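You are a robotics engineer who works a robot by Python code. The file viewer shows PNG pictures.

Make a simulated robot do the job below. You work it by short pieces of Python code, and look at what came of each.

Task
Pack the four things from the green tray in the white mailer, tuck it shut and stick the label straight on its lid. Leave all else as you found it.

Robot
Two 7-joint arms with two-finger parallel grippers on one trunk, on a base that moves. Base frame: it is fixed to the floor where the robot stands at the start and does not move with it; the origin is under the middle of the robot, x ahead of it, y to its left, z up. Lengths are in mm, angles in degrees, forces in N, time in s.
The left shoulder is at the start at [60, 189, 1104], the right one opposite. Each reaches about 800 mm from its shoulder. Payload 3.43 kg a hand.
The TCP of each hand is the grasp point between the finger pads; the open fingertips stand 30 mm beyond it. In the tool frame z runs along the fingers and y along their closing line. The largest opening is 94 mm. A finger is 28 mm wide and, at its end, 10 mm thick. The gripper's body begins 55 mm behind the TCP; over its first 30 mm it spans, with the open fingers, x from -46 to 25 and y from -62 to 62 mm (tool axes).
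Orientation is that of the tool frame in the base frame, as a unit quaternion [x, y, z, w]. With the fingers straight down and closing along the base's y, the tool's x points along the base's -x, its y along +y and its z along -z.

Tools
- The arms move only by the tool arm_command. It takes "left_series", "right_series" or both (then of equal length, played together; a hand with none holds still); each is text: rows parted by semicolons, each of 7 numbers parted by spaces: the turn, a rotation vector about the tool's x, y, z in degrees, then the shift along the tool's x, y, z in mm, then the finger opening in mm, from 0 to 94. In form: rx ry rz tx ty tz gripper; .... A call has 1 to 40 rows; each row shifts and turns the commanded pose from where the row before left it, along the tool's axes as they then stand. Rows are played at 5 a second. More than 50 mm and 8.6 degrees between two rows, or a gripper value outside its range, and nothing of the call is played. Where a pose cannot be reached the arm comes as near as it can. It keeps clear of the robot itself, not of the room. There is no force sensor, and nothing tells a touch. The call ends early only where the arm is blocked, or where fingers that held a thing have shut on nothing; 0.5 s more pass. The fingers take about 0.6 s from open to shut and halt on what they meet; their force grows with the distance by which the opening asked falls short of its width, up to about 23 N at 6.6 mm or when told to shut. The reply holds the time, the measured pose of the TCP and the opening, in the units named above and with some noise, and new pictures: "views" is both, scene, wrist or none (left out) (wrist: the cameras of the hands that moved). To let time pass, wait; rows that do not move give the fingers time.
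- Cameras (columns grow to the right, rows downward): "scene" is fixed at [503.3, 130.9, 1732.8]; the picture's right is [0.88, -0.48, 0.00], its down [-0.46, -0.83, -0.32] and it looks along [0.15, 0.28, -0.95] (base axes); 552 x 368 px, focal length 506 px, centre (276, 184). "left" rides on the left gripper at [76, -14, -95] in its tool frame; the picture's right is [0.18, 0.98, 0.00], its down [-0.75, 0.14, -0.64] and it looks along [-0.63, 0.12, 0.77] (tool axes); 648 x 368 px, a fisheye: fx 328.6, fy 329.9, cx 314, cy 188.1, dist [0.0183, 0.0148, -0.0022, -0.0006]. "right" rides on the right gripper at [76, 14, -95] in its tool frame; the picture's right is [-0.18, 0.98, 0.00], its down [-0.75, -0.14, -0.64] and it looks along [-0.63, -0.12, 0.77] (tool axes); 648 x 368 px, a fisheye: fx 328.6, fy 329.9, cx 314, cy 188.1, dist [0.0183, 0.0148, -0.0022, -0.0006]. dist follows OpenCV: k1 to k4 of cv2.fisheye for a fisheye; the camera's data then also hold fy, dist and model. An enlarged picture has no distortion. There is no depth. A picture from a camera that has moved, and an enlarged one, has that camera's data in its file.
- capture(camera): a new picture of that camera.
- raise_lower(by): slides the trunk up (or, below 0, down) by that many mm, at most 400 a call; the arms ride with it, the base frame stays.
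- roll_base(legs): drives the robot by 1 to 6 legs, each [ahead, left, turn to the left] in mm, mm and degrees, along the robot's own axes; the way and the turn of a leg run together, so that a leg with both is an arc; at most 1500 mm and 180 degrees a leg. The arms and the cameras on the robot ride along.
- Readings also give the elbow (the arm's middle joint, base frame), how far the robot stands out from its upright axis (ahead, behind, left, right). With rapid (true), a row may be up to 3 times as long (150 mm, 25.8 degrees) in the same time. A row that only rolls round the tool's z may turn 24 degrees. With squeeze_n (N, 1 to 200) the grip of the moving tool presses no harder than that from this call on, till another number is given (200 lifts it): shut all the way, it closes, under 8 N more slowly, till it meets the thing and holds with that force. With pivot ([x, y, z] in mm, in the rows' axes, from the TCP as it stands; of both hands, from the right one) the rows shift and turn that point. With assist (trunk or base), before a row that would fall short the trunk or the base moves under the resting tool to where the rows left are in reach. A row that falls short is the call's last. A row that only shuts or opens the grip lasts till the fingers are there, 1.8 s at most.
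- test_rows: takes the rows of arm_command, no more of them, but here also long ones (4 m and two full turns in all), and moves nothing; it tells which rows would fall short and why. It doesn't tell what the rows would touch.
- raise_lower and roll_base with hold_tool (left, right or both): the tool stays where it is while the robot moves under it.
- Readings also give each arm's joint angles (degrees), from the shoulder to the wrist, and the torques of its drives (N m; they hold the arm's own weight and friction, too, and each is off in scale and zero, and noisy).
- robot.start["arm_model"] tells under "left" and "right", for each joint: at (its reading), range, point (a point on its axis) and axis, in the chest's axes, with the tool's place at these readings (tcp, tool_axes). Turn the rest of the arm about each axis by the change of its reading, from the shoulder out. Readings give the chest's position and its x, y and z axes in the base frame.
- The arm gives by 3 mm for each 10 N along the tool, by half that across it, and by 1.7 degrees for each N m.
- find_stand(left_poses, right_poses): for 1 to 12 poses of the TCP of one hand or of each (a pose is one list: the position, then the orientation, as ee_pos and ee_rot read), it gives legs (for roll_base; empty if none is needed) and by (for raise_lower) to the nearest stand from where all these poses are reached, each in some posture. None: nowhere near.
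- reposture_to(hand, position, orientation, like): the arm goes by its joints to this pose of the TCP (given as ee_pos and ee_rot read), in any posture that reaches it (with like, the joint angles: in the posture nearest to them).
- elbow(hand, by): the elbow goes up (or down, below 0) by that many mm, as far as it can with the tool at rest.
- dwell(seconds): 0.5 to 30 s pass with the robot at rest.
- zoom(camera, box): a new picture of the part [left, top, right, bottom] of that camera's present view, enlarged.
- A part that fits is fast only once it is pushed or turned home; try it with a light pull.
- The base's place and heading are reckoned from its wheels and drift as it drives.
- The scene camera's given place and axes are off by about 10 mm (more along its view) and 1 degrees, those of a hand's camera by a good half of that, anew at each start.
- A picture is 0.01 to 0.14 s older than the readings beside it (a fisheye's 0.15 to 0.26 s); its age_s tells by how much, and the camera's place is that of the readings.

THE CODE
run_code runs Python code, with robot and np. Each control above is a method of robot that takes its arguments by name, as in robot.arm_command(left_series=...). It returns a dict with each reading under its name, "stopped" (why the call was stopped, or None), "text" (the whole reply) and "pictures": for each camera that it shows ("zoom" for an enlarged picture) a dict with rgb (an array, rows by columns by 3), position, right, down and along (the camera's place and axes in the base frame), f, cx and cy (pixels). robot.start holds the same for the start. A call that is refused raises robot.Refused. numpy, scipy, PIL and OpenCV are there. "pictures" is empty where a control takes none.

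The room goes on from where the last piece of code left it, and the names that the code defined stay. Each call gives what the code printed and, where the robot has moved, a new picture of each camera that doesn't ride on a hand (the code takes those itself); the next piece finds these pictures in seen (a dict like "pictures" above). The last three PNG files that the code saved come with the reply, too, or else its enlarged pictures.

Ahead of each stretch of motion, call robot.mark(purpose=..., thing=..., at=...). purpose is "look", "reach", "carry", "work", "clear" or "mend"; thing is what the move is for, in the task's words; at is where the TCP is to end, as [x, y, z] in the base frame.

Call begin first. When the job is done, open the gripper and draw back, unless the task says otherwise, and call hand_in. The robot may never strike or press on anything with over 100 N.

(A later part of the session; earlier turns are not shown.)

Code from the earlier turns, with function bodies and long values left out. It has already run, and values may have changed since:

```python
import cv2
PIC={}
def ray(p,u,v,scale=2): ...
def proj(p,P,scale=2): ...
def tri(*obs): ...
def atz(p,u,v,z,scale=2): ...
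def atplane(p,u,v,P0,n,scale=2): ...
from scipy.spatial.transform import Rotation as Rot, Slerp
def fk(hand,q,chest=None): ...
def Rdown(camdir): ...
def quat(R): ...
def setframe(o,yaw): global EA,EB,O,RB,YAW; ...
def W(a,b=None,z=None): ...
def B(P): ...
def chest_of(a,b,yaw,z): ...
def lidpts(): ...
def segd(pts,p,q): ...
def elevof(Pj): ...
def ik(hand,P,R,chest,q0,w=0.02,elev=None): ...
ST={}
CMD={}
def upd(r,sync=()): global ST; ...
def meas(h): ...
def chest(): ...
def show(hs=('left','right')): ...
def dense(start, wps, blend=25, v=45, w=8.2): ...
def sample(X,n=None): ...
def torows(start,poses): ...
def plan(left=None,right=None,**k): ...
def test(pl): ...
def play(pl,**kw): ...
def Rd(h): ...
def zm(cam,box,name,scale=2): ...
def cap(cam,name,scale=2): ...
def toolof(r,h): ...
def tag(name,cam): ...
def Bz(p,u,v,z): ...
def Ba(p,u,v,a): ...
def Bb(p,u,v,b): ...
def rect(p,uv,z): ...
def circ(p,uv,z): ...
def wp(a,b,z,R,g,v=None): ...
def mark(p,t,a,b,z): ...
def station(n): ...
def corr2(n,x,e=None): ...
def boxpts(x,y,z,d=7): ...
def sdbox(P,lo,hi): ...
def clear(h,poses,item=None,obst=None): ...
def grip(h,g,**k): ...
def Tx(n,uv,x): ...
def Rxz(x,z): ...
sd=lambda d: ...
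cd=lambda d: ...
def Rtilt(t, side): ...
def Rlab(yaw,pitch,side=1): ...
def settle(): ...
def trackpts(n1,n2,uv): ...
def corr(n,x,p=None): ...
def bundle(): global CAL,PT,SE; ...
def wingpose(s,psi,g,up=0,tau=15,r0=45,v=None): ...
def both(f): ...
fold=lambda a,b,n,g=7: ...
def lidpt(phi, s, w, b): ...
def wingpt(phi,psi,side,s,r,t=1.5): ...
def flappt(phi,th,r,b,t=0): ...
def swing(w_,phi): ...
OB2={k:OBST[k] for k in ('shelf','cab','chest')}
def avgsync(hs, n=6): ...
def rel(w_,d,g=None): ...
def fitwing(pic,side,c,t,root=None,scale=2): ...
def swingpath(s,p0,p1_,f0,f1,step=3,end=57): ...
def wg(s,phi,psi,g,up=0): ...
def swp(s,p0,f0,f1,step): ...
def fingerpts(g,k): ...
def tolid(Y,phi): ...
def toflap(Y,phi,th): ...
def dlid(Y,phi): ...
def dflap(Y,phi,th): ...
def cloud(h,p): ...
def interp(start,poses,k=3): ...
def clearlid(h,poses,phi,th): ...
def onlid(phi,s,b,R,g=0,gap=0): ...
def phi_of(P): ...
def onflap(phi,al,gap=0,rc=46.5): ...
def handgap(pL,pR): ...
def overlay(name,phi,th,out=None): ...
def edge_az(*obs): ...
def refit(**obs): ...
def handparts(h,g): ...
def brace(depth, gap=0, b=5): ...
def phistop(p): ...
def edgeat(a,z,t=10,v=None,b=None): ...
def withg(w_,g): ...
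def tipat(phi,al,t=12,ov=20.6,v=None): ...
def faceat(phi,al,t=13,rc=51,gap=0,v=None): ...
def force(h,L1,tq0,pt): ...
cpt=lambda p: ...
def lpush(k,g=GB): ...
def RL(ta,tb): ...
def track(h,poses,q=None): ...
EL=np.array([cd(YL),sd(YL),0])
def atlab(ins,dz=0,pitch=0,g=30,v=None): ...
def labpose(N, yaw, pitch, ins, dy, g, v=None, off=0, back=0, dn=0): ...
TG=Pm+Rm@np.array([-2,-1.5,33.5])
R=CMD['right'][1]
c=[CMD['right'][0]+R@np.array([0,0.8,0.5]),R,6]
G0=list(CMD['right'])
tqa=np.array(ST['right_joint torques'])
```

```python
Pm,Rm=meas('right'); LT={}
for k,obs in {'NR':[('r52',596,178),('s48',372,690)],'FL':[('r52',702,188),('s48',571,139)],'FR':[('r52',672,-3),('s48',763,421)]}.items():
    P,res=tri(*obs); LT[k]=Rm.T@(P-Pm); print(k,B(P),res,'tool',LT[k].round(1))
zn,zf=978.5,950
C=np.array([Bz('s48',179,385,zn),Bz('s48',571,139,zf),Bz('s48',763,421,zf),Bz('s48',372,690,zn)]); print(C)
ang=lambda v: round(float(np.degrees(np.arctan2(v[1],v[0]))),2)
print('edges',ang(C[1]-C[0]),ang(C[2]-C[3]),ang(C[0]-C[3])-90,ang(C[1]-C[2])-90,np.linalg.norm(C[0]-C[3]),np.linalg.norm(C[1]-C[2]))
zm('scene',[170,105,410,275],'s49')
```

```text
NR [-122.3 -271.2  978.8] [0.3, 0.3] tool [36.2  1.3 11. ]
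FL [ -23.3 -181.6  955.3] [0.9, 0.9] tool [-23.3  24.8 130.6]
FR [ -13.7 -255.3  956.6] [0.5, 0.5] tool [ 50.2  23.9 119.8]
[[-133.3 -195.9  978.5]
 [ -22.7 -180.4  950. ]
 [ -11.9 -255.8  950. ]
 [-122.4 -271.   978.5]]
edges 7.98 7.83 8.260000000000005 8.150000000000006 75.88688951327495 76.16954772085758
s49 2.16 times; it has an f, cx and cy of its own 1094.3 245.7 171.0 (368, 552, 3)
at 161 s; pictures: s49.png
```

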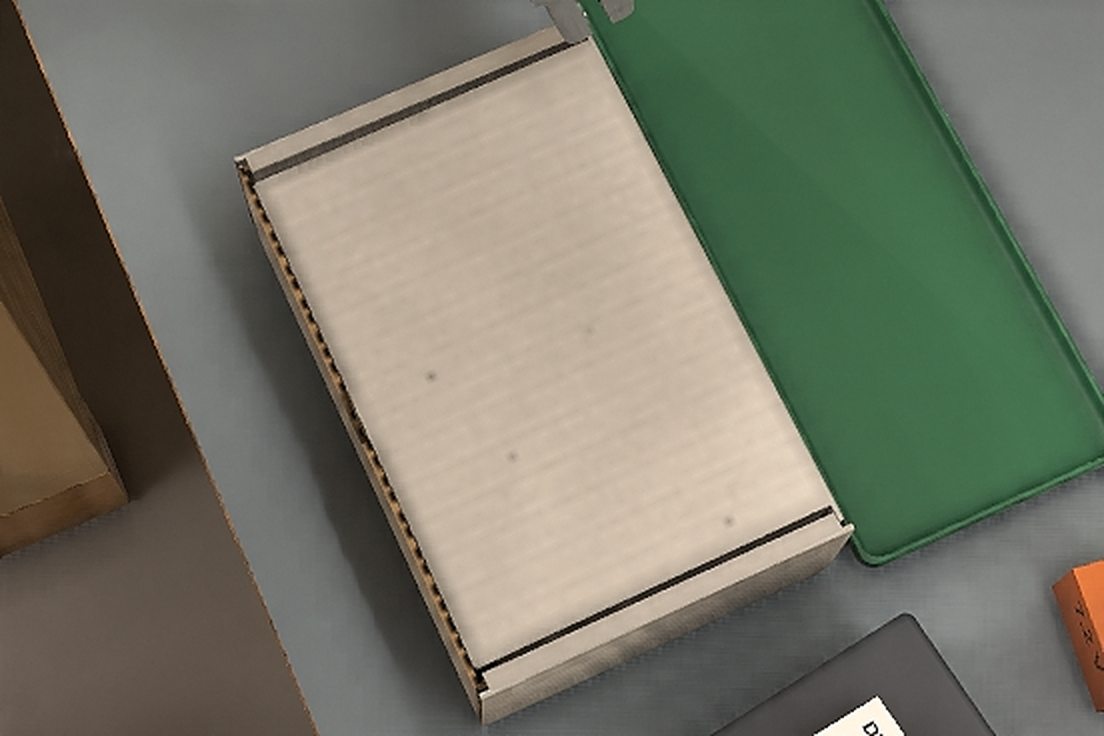

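```python
Ld=np.array([Bz('s49',258,183,932),Bz('s49',591,37,935),Bz('s49',829,505,935),Bz('s49',477,667,932)]); print(Ld,Ld.mean(0))
print('lid edges',ang(Ld[1]-Ld[0]),ang(Ld[2]-Ld[3]),ang(Ld[0]-Ld[3])-90,ang(Ld[1]-Ld[2])-90)
zm('right',[260,0,400,130],'r53')
```

```text
[[-151.9  104.8  932. ]
 [  -3.8  108.2  935. ]
 [  -3.2 -106.9  935. ]
 [-150.3 -108.8  932. ]] [-77.3    -0.675 933.5  ]
lid edges 1.32 0.74 0.4300000000000068 0.1599999999999966
r53 4.08 times; it has an f, cx and cy of its own 1339.3 247.6 878.8 (648, 648, 3)
at 161 s; pictures: r53.png
```

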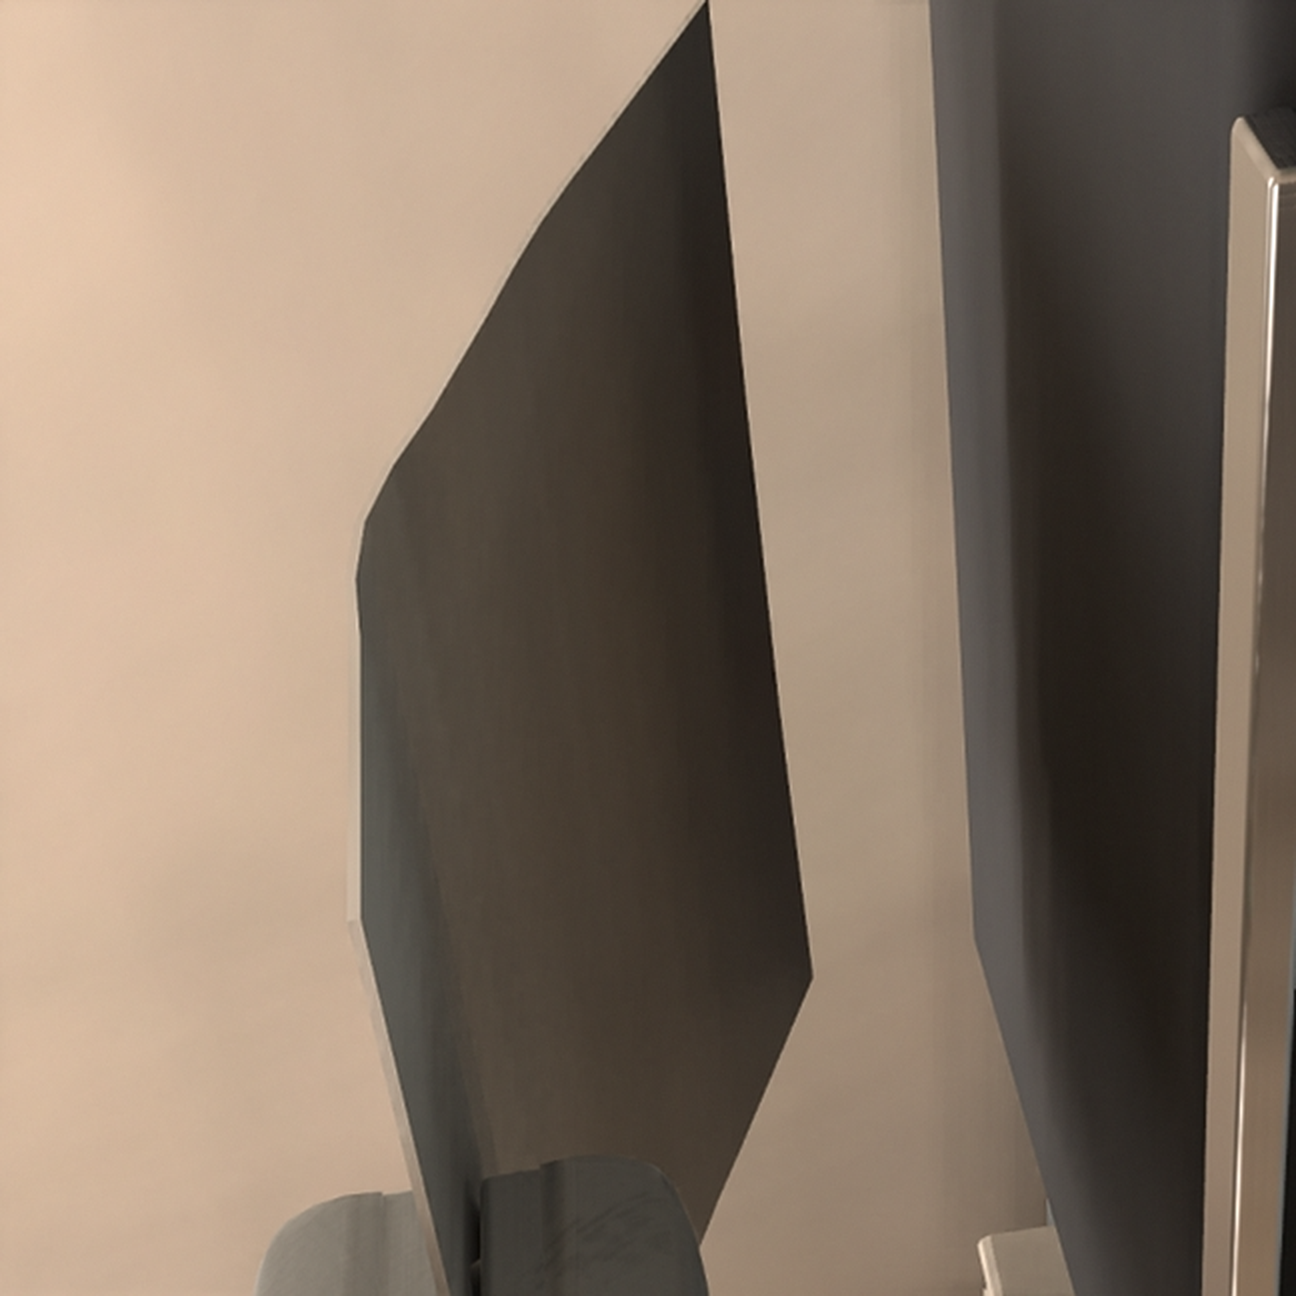

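```python
def onplane(pic,u,v,P0,n):
    o,d=ray(pic,u,v); return o+d*((P0-o)@n)/(d@n)
P0=W(-122.4,-271.1,978.8); nn=RB@np.array([-sd(8),cd(8),0]); pr=[]
for u,v in [(360,920),(361,750),(360,630),(356,580),(365,520),(393,466),(435,410),(465,357),(495,303),(519,260),(540,227),(567,190),(620,118),(665,57),(707,2)]:
    p=(onplane('r53',u,v,P0,nn)-P0)@RB; pr.append([p@EL,p[2]])
pr=np.array(pr); d=np.diff(pr,axis=0); print(np.c_[pr[1:].round(1),np.cumsum(np.linalg.norm(d,axis=1)).round(1),np.degrees(np.arctan2(-d[:,1],d[:,0])).round(1)])
# label frame in the tool
Nw=W(*(C[0]+C[3])/2); Nw[2]=(Pm+Rm@[0,0,14])[2]
RLb=RB@Rot.from_euler('z',8.05,degrees=True).as_matrix()
ex=Rm.T@RLb[:,0]; ex[1]=0; ex/=np.linalg.norm(ex); ez=np.array([0,-1.,0]); LinT=np.stack([ex,np.cross(ez,ex),ez],1); NinT=Rm.T@(Nw-Pm); NinT[1]=0
print(NinT.round(1),np.degrees(np.arctan2(ex[0],ex[2])))
```

```text
[[ 15.6   0.1  14.4  -0.1]
 [ 27.5   0.2  26.2  -0.5]
 [ 32.9   0.4  31.7  -2.3]
 [ 39.7  -0.   38.4   3.6]
 [ 45.6  -1.5  44.6  13.8]
 [ 51.8  -3.8  51.2  20.4]
 [ 58.3  -5.6  57.9  15.3]
 [ 65.4  -7.5  65.2  15. ]
 [ 71.3  -9.1  71.4  15.1]
 [ 76.  -10.5  76.2  17.1]
 [ 81.3 -12.4  81.9  19.4]
 [ 92.3 -16.3  93.6  19.6]
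 [102.4 -19.9 104.3  19.6]
 [112.2 -23.5 114.7  20.2]]
[-1.6  0.  15.9] 7.688748368995884
at 161 s; pictures: none, as the robot has not moved
```

```python
def labhand(Hh,yaw,pitch,g=0,v=None):
    # hand pose that puts the middle of the label's first bend (38 mm from the held end) at Hh
    Lf=RB@Rot.from_euler('z',yaw,degrees=True).as_matrix()@Rot.from_euler('y',pitch,degrees=True).as_matrix()
    R=Lf@LinT.T; w=[W(*Hh)-R@(NinT+LinT[:,0]*38),R,g]; return w+[v] if v else w
def farend(p):
    a2=p+15*cd(p+12)/cd(15); a3=a2+4.6*cd(a2); return 38*(cd(a2)+cd(a3)),38*(sd(a2)+sd(a3))
LC=np.array([-77.3,-0.7]); YT=0.6
da,dz=farend(6); print(da,dz)
Hh=np.array([LC[0]+57-da,LC[1]-0.2,935.5+dz+10])
hov=labhand(Hh,YT,6,v=32)
mid=[(CMD['right'][0]+hov[0])/2+[0,0,6],Slerp([0,1],Rot.from_matrix([CMD['right'][1],hov[1]]))(0.5).as_matrix(),0,32]
pl=plan(right=[mid,hov],blend=40); r=test(pl); clear('right',pl['right'],obst=OB2); print(B(hov[0]),[float(handgap(CMD['left'],p)) for p in pl['right']])
fin=labhand([LC[0]-19,LC[1]-.2,935],YT,27)
pl9=plan(right=[mid,hov,fin,[fin[0]-fin[1][:,2]*60,fin[1],12]],blend=2); test(pl9); clear('right',pl9['right'],obst=OB2)
if 'every row' in r['text']:
    mark('carry','label',*B(fin[0]))
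    play(pl); cap('right','r54'); cap('left','l55'); zm('scene',[170,105,410,275],'s50')
```

```text
69.95065154794119 29.57656059364786
10 rows: every row is in reach
clear {'shelf': (np.float64(283.8), 'blk', 9), 'cab': (np.float64(266.6), 'blk', 9), 'chest': (np.float64(124.7), 'wrist', 9), 'wallL': (np.float64(105.8), 'f+', 9), 'wallR': (np.float64(36.9), 'f+', 5), 'front': (np.float64(35.6), 'f+', 9), 'table': (np.float64(71.1), 'body', 0), 'disp': (np.float64(39.5), 'f+', 0), 'label': (np.float64(34.9), 'f+', 0), 'tray': (np.float64(160.7), 'f+', 9), 'back': (np.float64(118.8), 'f+', 9), 'rack': (np.float64(79.6), 'cam', 0), 'boards': (np.float64(47.2), 'cam', 0), 'lid': (np.float64(31.9), 'f+', 9)}
[-143.5   -5.2  980.7] [308.7, 288.9, 261.5, 234.4, 208.0, 182.3, 158.0, 135.3, 120.6, 116.0]
12 rows: every row is in reach
clear {'shelf': (np.float64(283.6), 'blk', 9), 'cab': (np.float64(266.5), 'blk', 8), 'chest': (np.float64(53.8), 'wrist', 11), 'wallL': (np.float64(99.3), 'f+', 9), 'wallR': (np.float64(37.1), 'f+', 4), 'front': (np.float64(14.2), 'f+', 11), 'table': (np.float64(71.6), 'body', 0), 'disp': (np.float64(39.7), 'f+', 0), 'label': (np.float64(35.2), 'f+', 0), 'tray': (np.float64(150.0), 'f+', 9), 'back': (np.float64(114.5), 'f-', 9), 'rack': (np.float64(81.0), 'cam', 0), 'boards': (np.float64(50.9), 'cam', 0), 'lid': (np.float64(8.3), 'f+', 10)}
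t 164.1 stopped None base [83.5, 321.4, -6.1] chest [-624.5  -78.4 1378.6]
right B [-140.8   -5.1  979.6] err [ 2.7  0.1 -1.1] [-0.5 -0.3  0. ] open 0.3 q [-46.8, 82.2, 54.9, 32.5, 39.0, -76.2, -96.2] elev 80 tq [-1.63, -14.96, -5.5, -2.33, -0.04, -1.31, 0.09]
s50 2.16 times; it has an f, cx and cy of its own 1094.3 245.7 171.0 (368, 552, 3)
at 164 s; pictures: scene, r54.png, l55.png, s50.png
```

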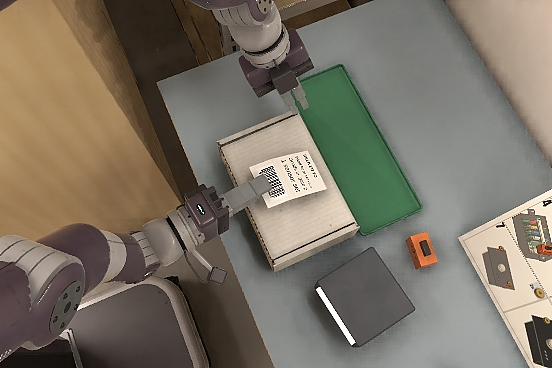

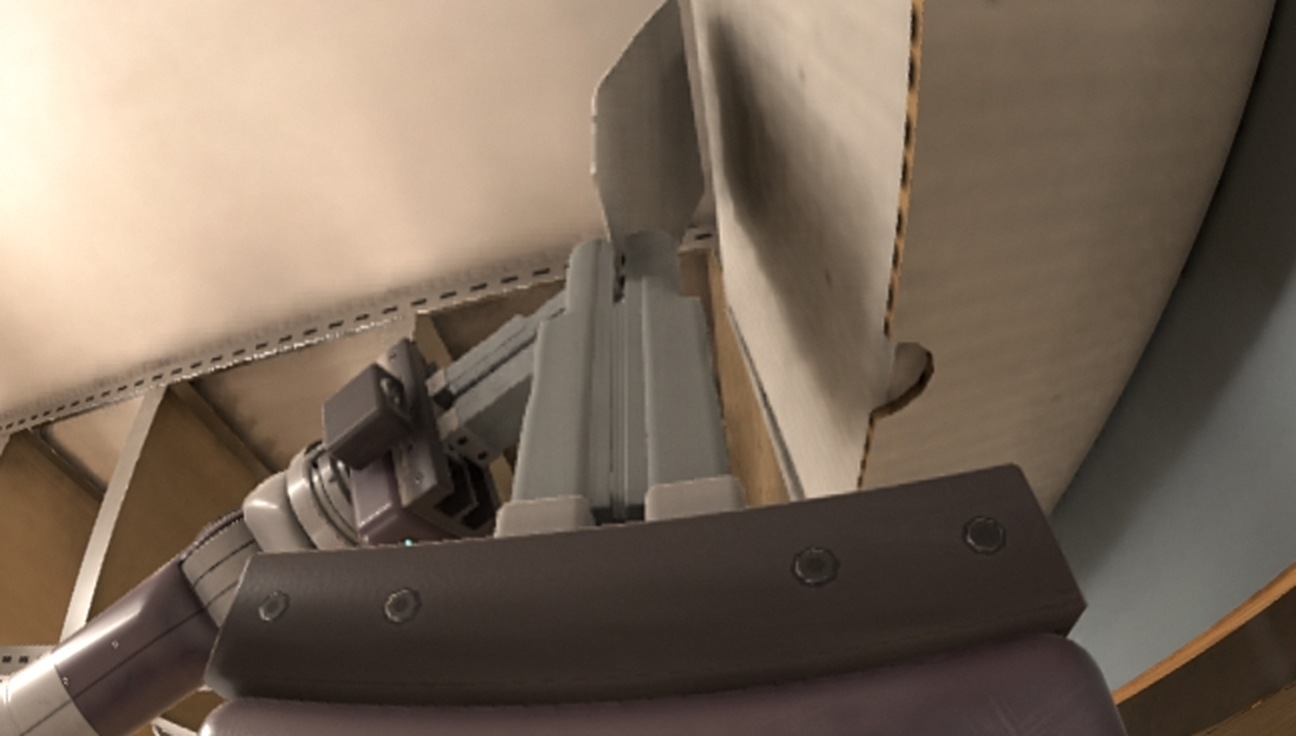

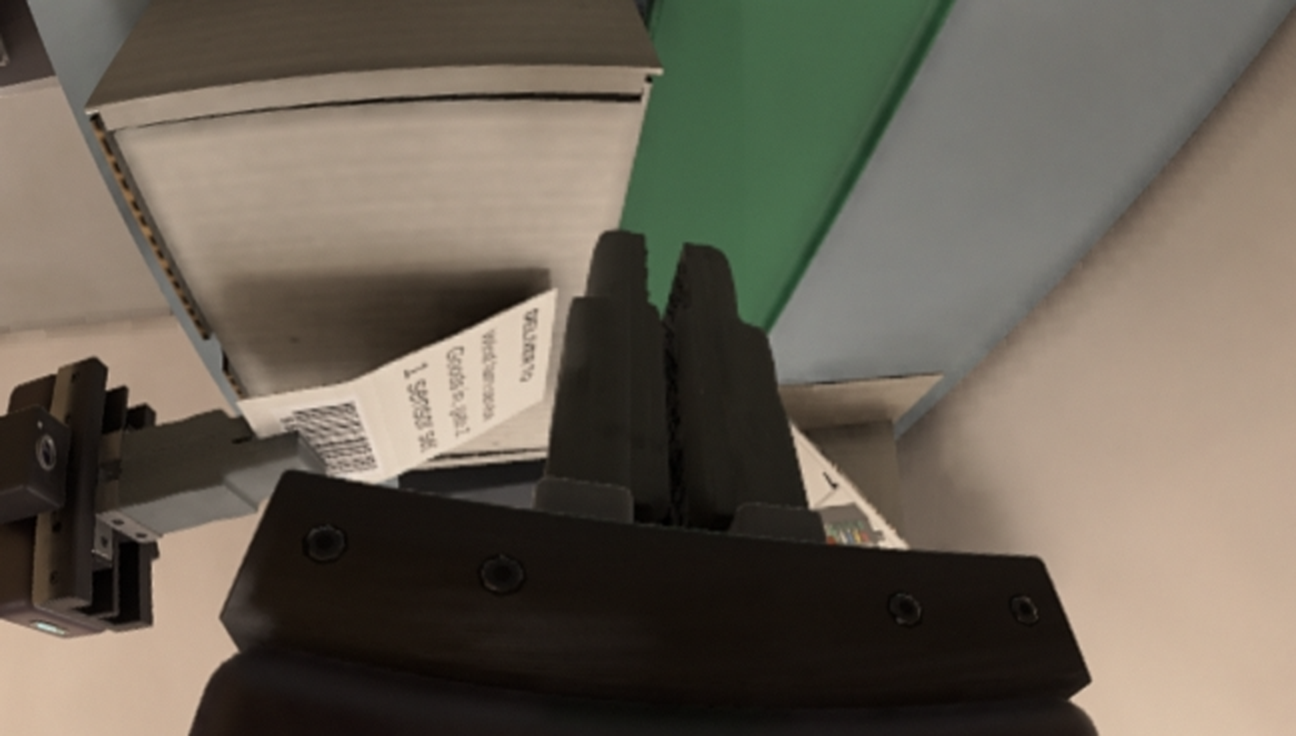

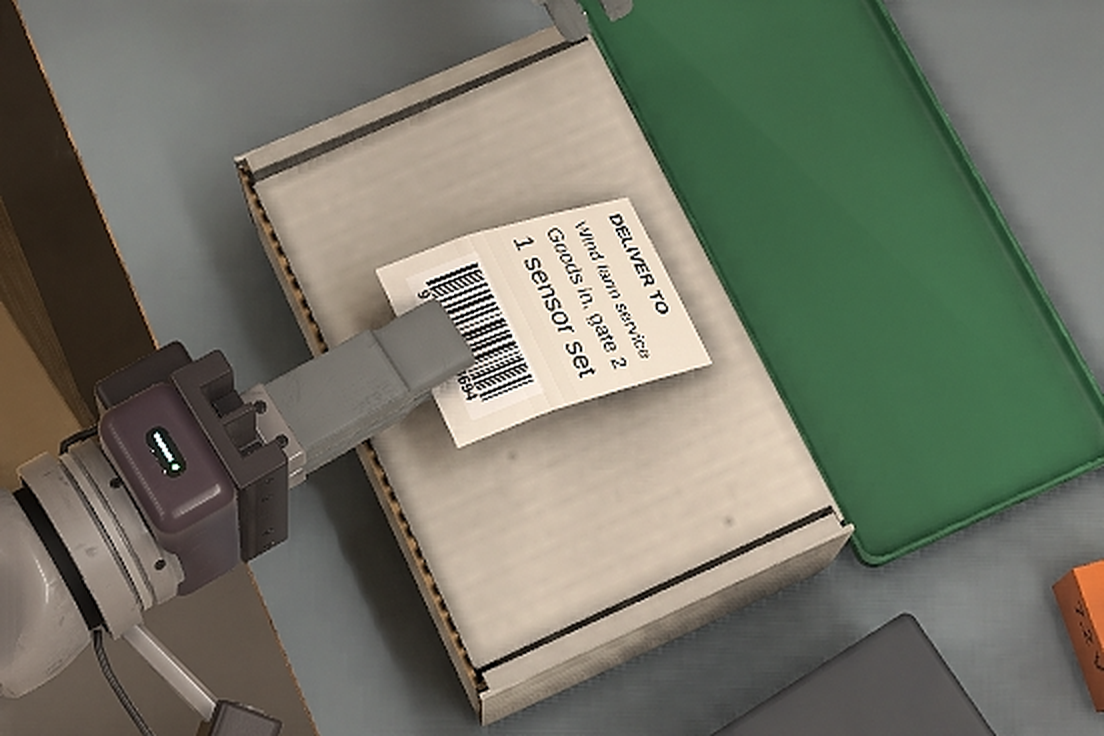

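```python
for k,obs in {'NL':[('l55',238,402),('s50',376,269)],'NR':[('r54',592,174),('s50',458,448)],'FL':[('l55',557,289),('s50',627,198),('r54',704,187)],'FR':[('s50',711,364),('r54',675,-5)]}.items():
    P,res=tri(*obs); print(k,B(P),res)
zn,zf=977,944
C=np.array([Bz('s50',376,269,zn),Bz('s50',627,198,zf),Bz('s50',711,364,zf),Bz('s50',458,448,zn)]); print(C,C.mean(0))
print('edges',ang(C[1]-C[0]),ang(C[2]-C[3]),ang(C[0]-C[3])-90,ang(C[1]-C[2])-90,np.linalg.norm(C[0]-C[3]),np.linalg.norm(C[1]-C[2]))
print('lid specks',[ (B(tri(*o)[0]),tri(*o)[1]) for o in ([('s49',432,376),('l54',293,338),('r44',630,261)],[('s49',512,456),('l54',351,392),('r54',829,276)],[('s49',728,521),('l54',496,442),('r54',801,72)])])
```

```text
NL [-126.6   35.2  977.3] [1.1, 1.1]
NR [-127.5  -41.1  979.6] [0.3, 0.3]
FL [-21.7  34.6 943.3] [0.7, 0.8, 1.3]
FR [-22.3 -40.  945.1] [0.6, 0.6]
[[-127.6   35.7  977. ]
 [ -22.3   35.   944. ]
 [ -21.8  -40.3  944. ]
 [-127.3  -40.2  977. ]] [-74.75  -2.45 960.5 ]
edges -0.38 -0.05 0.23000000000000398 0.37999999999999545 75.90059288305989 75.30166000826276
lid specks [(array([-120.5,    0.7,  931.9]), [1.5, 0.5, 1.4]), (array([-111.9,  -26. ,  936.9]), [16.0, 10.7, 24.2]), (array([-51.1, -65.2, 933.3]), [33.0, 17.5, 43.5])]
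at 164 s; pictures: none, as the robot has not moved
```

```python
YT=0.9; RLp=RL(1.2,19)
seqR=[]
for zh,p in [(971,6),(966,6.5),(961,9),(955,13),(949,17.5),(944,21.5),(940,24.5),(937.5,26),(936.5,26.5)]:
    h=min(zh-935.5,30.5); a_=-97.5+76-np.sqrt(76**2-h**2)
    seqR.append(labhand([a_,0.4,zh],YT,p))
hl=onlid(91.2,60,-13,RLp,31,gap=16)
XL=dense(CMD['left'],[hl],blend=20); seqL=sample(XL,len(seqR))
pl={'right':seqR,'left':seqL}; r=test(pl); print([float(handgap(a,b)) for a,b in zip(seqL,seqR)]); clear('right',seqR,obst=OB2); clear('left',seqL,obst=OB2)
print([B(p[0]+p[1]@[13,0,30]).round().tolist() for p in seqL])
if 'every row' in r['text']:
    mark('carry','label',*B(seqR[-1][0]))
    play(pl); Pm,Rm=meas('right'); print('bend at',B(Pm+Rm@(NinT+LinT[:,0]*38)))
    cap('right','r55'); cap('left','l56'); zm('scene',[170,105,410,275],'s51')
```

```text
9 rows: every row is in reach
[112.6, 102.5, 88.5, 74.6, 61.7, 50.4, 39.7, 33.4, 31.1]
clear {'shelf': (np.float64(282.8), 'blk', 8), 'cab': (np.float64(265.4), 'blk', 3), 'chest': (np.float64(109.2), 'wrist', 5), 'wallL': (np.float64(97.5), 'f+', 8), 'wallR': (np.float64(65.8), 'cam', 1), 'front': (np.float64(14.8), 'f+', 8), 'table': (np.float64(72.3), 'body', 1), 'disp': (np.float64(121.0), 'cam', 1), 'label': (np.float64(118.6), 'cam', 1), 'tray': (np.float64(149.6), 'f+', 8), 'back': (np.float64(115.4), 'f-', 8), 'rack': (np.float64(264.9), 'cam', 1), 'boards': (np.float64(271.3), 'cam', 1), 'lid': (np.float64(4.7), 'f+', 8)}
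clear {'shelf': (np.float64(75.7), 'cam', 0), 'cab': (np.float64(195.3), 'wrist', 0), 'chest': (np.float64(326.8), 'wrist', 0), 'wallL': (np.float64(49.7), 'f-', 2), 'wallR': (np.float64(88.2), 'f-', 8), 'front': (np.float64(69.4), 'f-', 8), 'table': (np.float64(90.2), 'f-', 8), 'disp': (np.float64(133.4), 'f-', 8), 'label': (np.float64(169.2), 'f-', 8), 'tray': (np.float64(94.7), 'f+', 8), 'back': (np.float64(38.6), 'f+', 7), 'rack': (np.float64(354.2), 'f-', 8), 'boards': (np.float64(360.3), 'f-', 8), 'lid': (np.float64(14.2), 'f-', 8)}
[[-13.0, 105.0, 987.0], [-18.0, 94.0, 984.0], [-24.0, 78.0, 978.0], [-32.0, 62.0, 972.0], [-39.0, 46.0, 966.0], [-46.0, 29.0, 960.0], [-53.0, 13.0, 955.0], [-57.0, 3.0, 951.0], [-59.0, -1.0, 950.0]]
t 166.3 stopped None base [83.5, 321.4, -6.1] chest [-624.9  -78.9 1378.6]
right B [-145.3   -5.5  960.9] err [ 0.1 -1.4  0.5] [-0.2 -0.6 -0.1] open 0.3 q [-44.8, 69.6, 57.7, 42.9, 37.9, -56.5, -93.2] elev 80 tq [-0.72, -14.89, -6.95, -3.03, 0.08, -1.25, 0.03]
left B [-59.6  -4.3 981.9] err [-0.  -1.  -0.6] [-0.2 -0.2 -0.3] open 31.0 q [-4.6, 90.0, -13.7, 70.0, -146.0, -35.3, 66.6] elev 56 tq [0.32, -19.64, -8.85, -3.25, 0.37, -0.01, 0.05]
bend at [-97.2  -1.1 937.5]
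s51 2.16 times; it has an f, cx and cy of its own 1094.3 245.7 171.0 (368, 552, 3)
at 166 s; pictures: scene, r55.png, l56.png, s51.png
```

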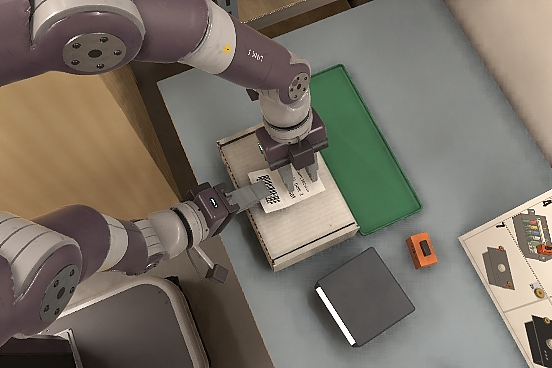

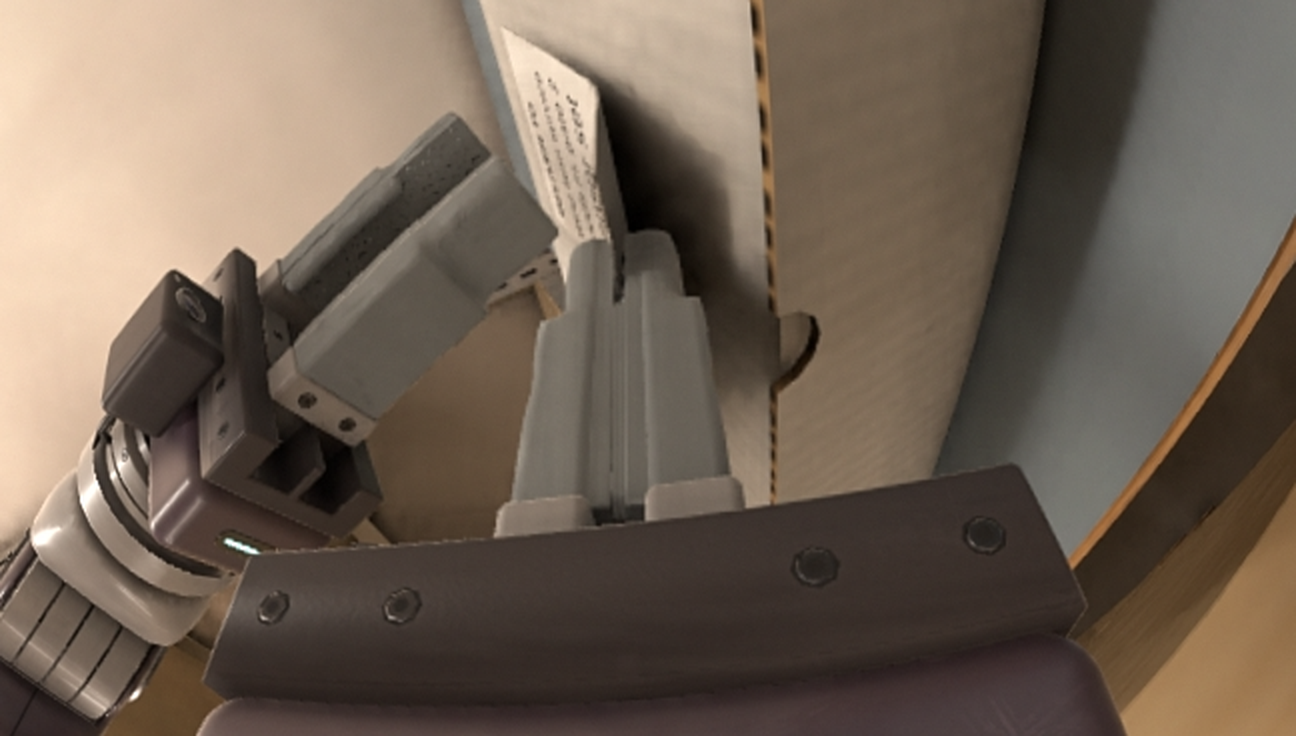

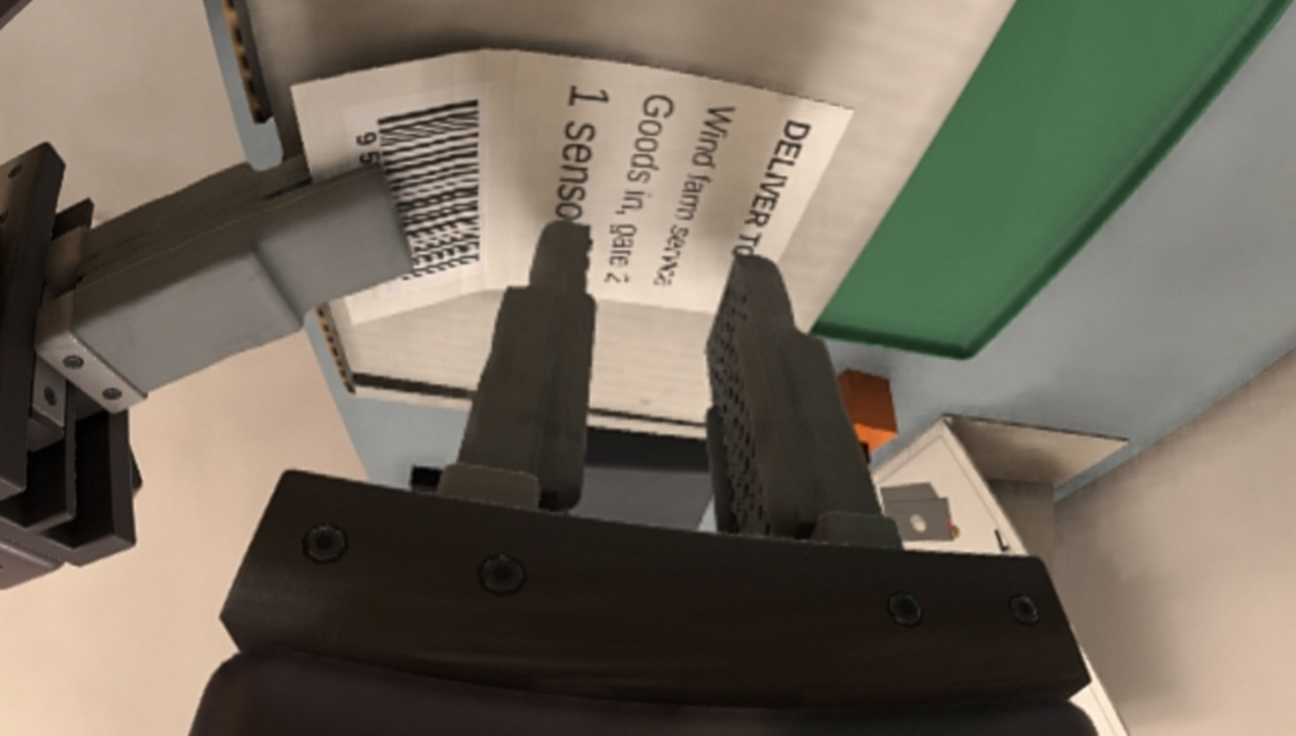

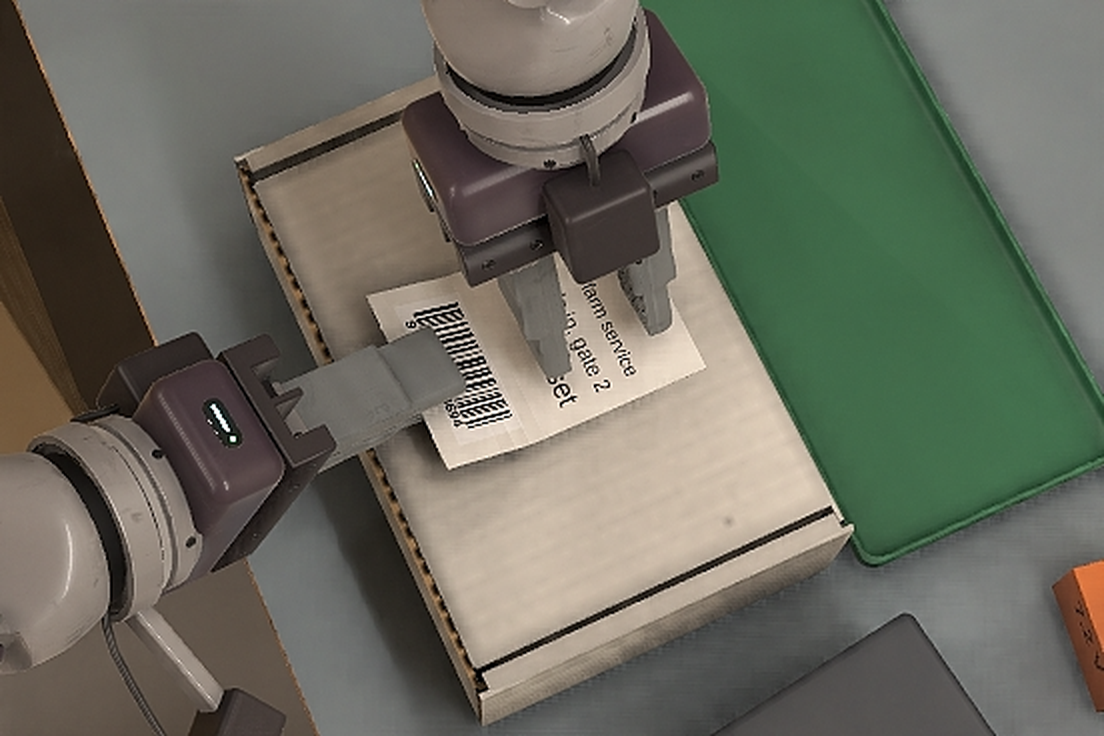

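```python
print('corners',Bz('s51',706,368,935),Bz('s51',449,469,954),Bz('s51',366,295,954),Bz('l56',854,111,935),B(tri(('s51',706,368),('r55',501,26))[0]))
tqL=np.array(ST['left_joint torques'])
seqL=[onlid(91.2,60,-13,RLp,31,gap=g_) for g_ in (11,6,3,1,-0.5,-1.8)]
seqR=[labhand([-97.5,0.4,z],YT,26.8) for z in (935.2,934.2,933.8,933.8,933.8,933.8)]
mark('work','label',*B(seqL[-1][0]))
play({'left':seqL,'right':seqR}); Pm,Rm=meas('right'); print('bend at',B(Pm+Rm@(NinT+LinT[:,0]*38))); print(force('left',ST,tqL,[13,0,30]))
zm('right',[220,0,400,150],'r56'); cap('left','l57'); zm('scene',[170,105,410,275],'s52')
```

```text
corners [-22.3 -38.7 935. ] [-131.3  -40.3  954. ] [-132.9   35.8  954. ] [-25.   31.6 935. ] [-22.3 -38.8 934.9]
t 167.6 stopped None base [83.6, 321.4, -6.1] chest [-625.5  -78.6 1377.9]
left B [-59.5  -4.4 969.1] err [-0.3 -1.1  4.4] [-0.2 -0.2 -0.2] open 31.3 q [-4.5, 92.7, -13.5, 66.6, -146.2, -35.8, 66.9] elev 56 tq [0.77, -16.24, -6.78, -2.54, -0.01, 0.59, -0.01]
right B [-144.8   -6.6  956.8] err [ 0.4 -2.6 -1.1] [-0.  -0.2  0.2] open 0.3 q [-44.4, 70.1, 57.4, 42.6, 37.4, -55.7, -92.9] elev 80 tq [-0.89, -15.79, -6.84, -2.93, -0.01, -1.98, -0.26]
bend at [-97.   -2.  932.8]
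(array([ 1.7,  1.2, -7.6]), array([ 0.32, -0.16, -0.03,  0.1 ,  0.03,  0.01,  0.04]), array([-59. ,  -3.2, 935.8]))
r56 3.14 times; it has an f, cx and cy of its own 1033.0 339.1 721.7 (648, 648, 3)
s52 2.16 times; it has an f, cx and cy of its own 1094.3 245.7 171.0 (368, 552, 3)
at 168 s; pictures: scene, r56.png, l57.png, s52.png
```

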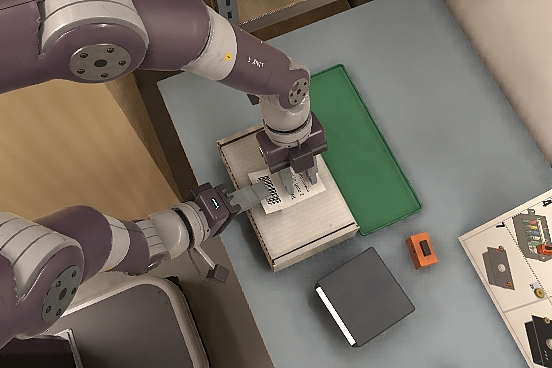

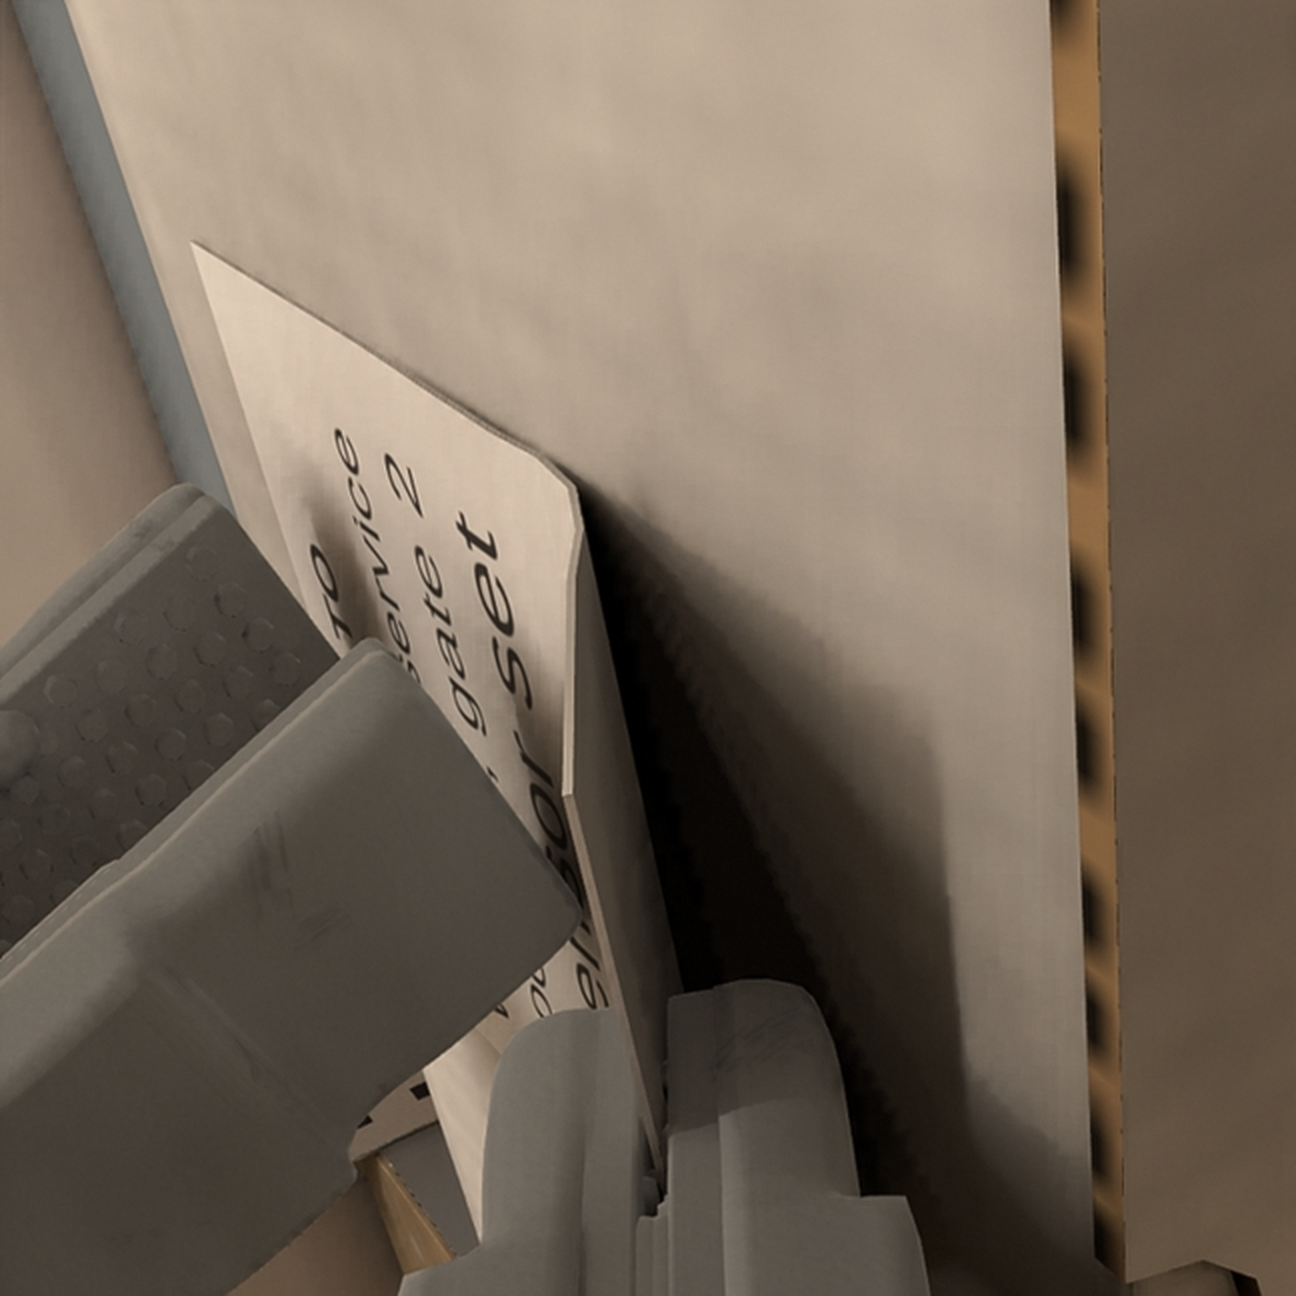

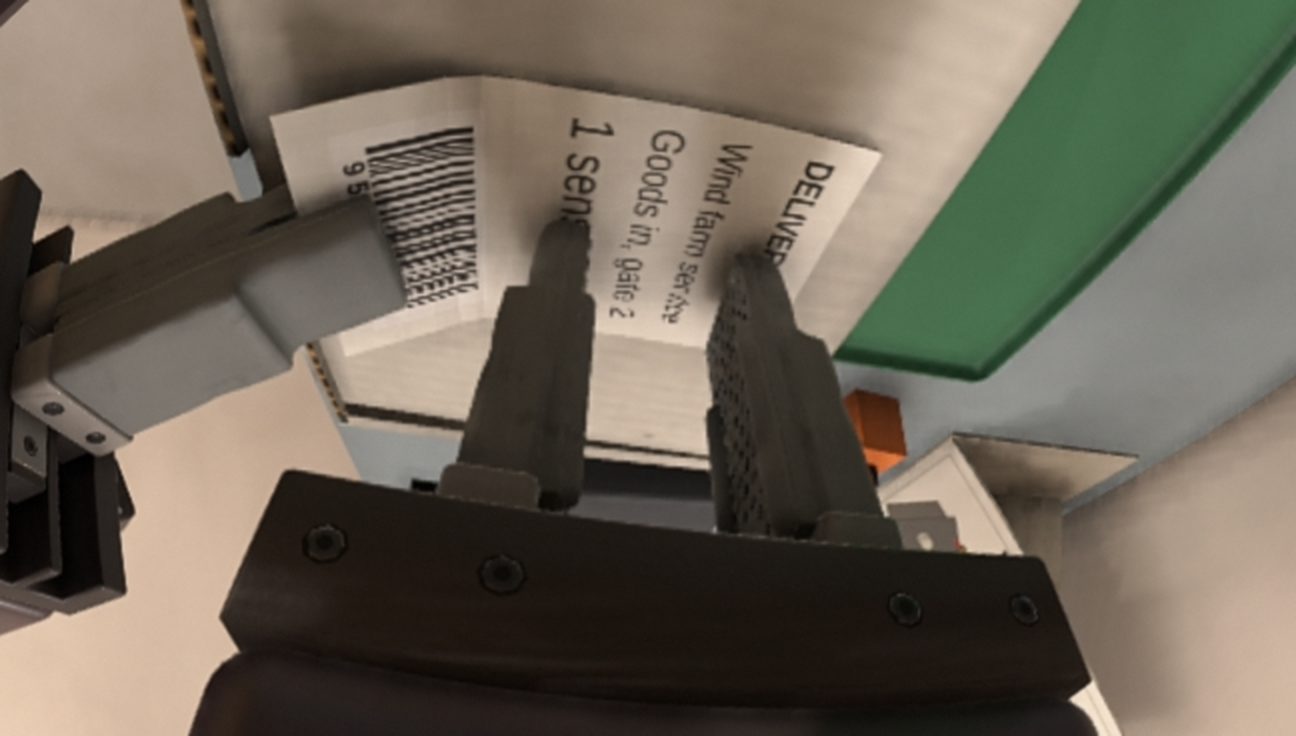

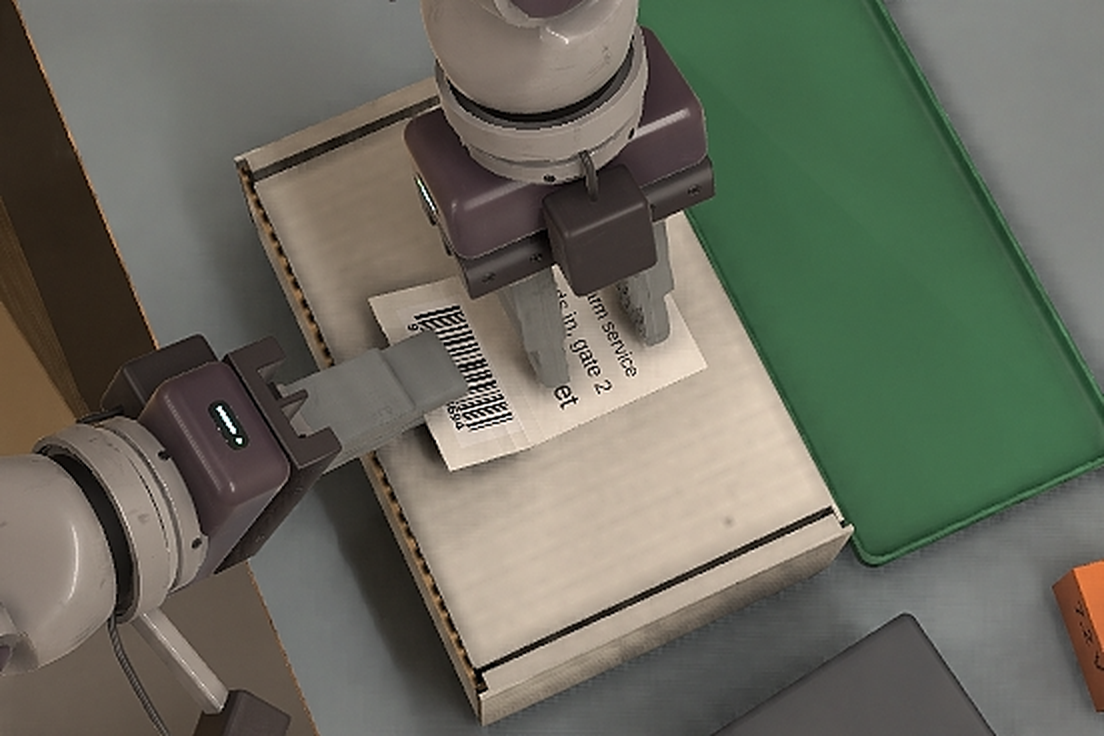

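```python
zm('scene',[235,170,370,280],'s53')
R0=list(CMD['right'])
seqL=[onlid(91.2,60,-13,RLp,31,gap=g_) for g_ in (5,10,12,12)]
seqR=[R0,R0,rel(R0,[-1.5,0,0.3]),rel(R0,[-3.5,0,0.8])]
play({'left':seqL,'right':seqR}); Pm,Rm=meas('right'); print('bend at',B(Pm+Rm@(NinT+LinT[:,0]*38)))
zm('right',[220,0,400,150],'r57'); zm('scene',[235,170,370,280],'s54')
def shift(a,b,u,v,r=14):
    A=cv2.resize(cv2.cvtColor(PIC[a]['rgb'],cv2.COLOR_RGB2GRAY),None,fx=4,fy=4,interpolation=cv2.INTER_CUBIC); Bq=cv2.resize(cv2.cvtColor(PIC[b]['rgb'],cv2.COLOR_RGB2GRAY),None,fx=4,fy=4,interpolation=cv2.INTER_CUBIC)
    U,V,Rr=int(2*u),int(2*v),2*r; m=cv2.matchTemplate(Bq[V-Rr-40:V+Rr+40,U-Rr-40:U+Rr+40],A[V-Rr:V+Rr,U-Rr:U+Rr],cv2.TM_CCOEFF_NORMED); _,mx,_,l=cv2.minMaxLoc(m)
    return (Bz(b,u+(l[0]-40)/2,v+(l[1]-40)/2,934)-Bz(a,u,v,934))[:2].round(1),round(mx,2)
for k,p in {'label corner':(-22.3,-38.7,935),'box BR':(0,-115,934),'box FR':(-151,-114,934)}.items(): print(k,shift('s53','s54',*proj('s53',W(*p))[0]))
```

```text
s53 3.35 times; it has an f, cx and cy of its own 1691.2 187.3 46.8 (368, 552, 3)
t 168.8 stopped None base [83.6, 321.4, -6.2] chest [-625.   -77.8 1379.4]
left B [-59.   -5.2 978.9] err [ 0.5 -2.   0.4] [-0.2 -0.3 -0.3] open 30.8 q [-4.6, 90.2, -13.2, 69.4, -145.7, -35.1, 66.3] elev 56 tq [0.0, -19.65, -8.79, -3.15, 0.34, -0.04, 0.04]
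right B [-146.    -6.3  958.4] err [ 2.7 -2.3 -0.3] [-0.  -0.4  0. ] open 0.4 q [-44.9, 69.4, 57.9, 43.1, 37.8, -56.4, -92.7] elev 80 tq [-1.6, -13.74, -5.74, -2.16, -0.06, -0.77, 0.0]
bend at [-98.1  -1.9 934.6]
r57 3.14 times; it has an f, cx and cy of its own 1033.0 339.1 721.7 (648, 648, 3)
s54 3.35 times; it has an f, cx and cy of its own 1691.2 187.3 46.8 (368, 552, 3)
label corner (array([-2.4, -0.1]), 0.96)
box BR (array([-2.5,  0. ]), 0.89)
box FR (array([-2.5,  0.1]), 0.97)
at 169 s; pictures: scene, s53.png, r57.png, s54.png
```

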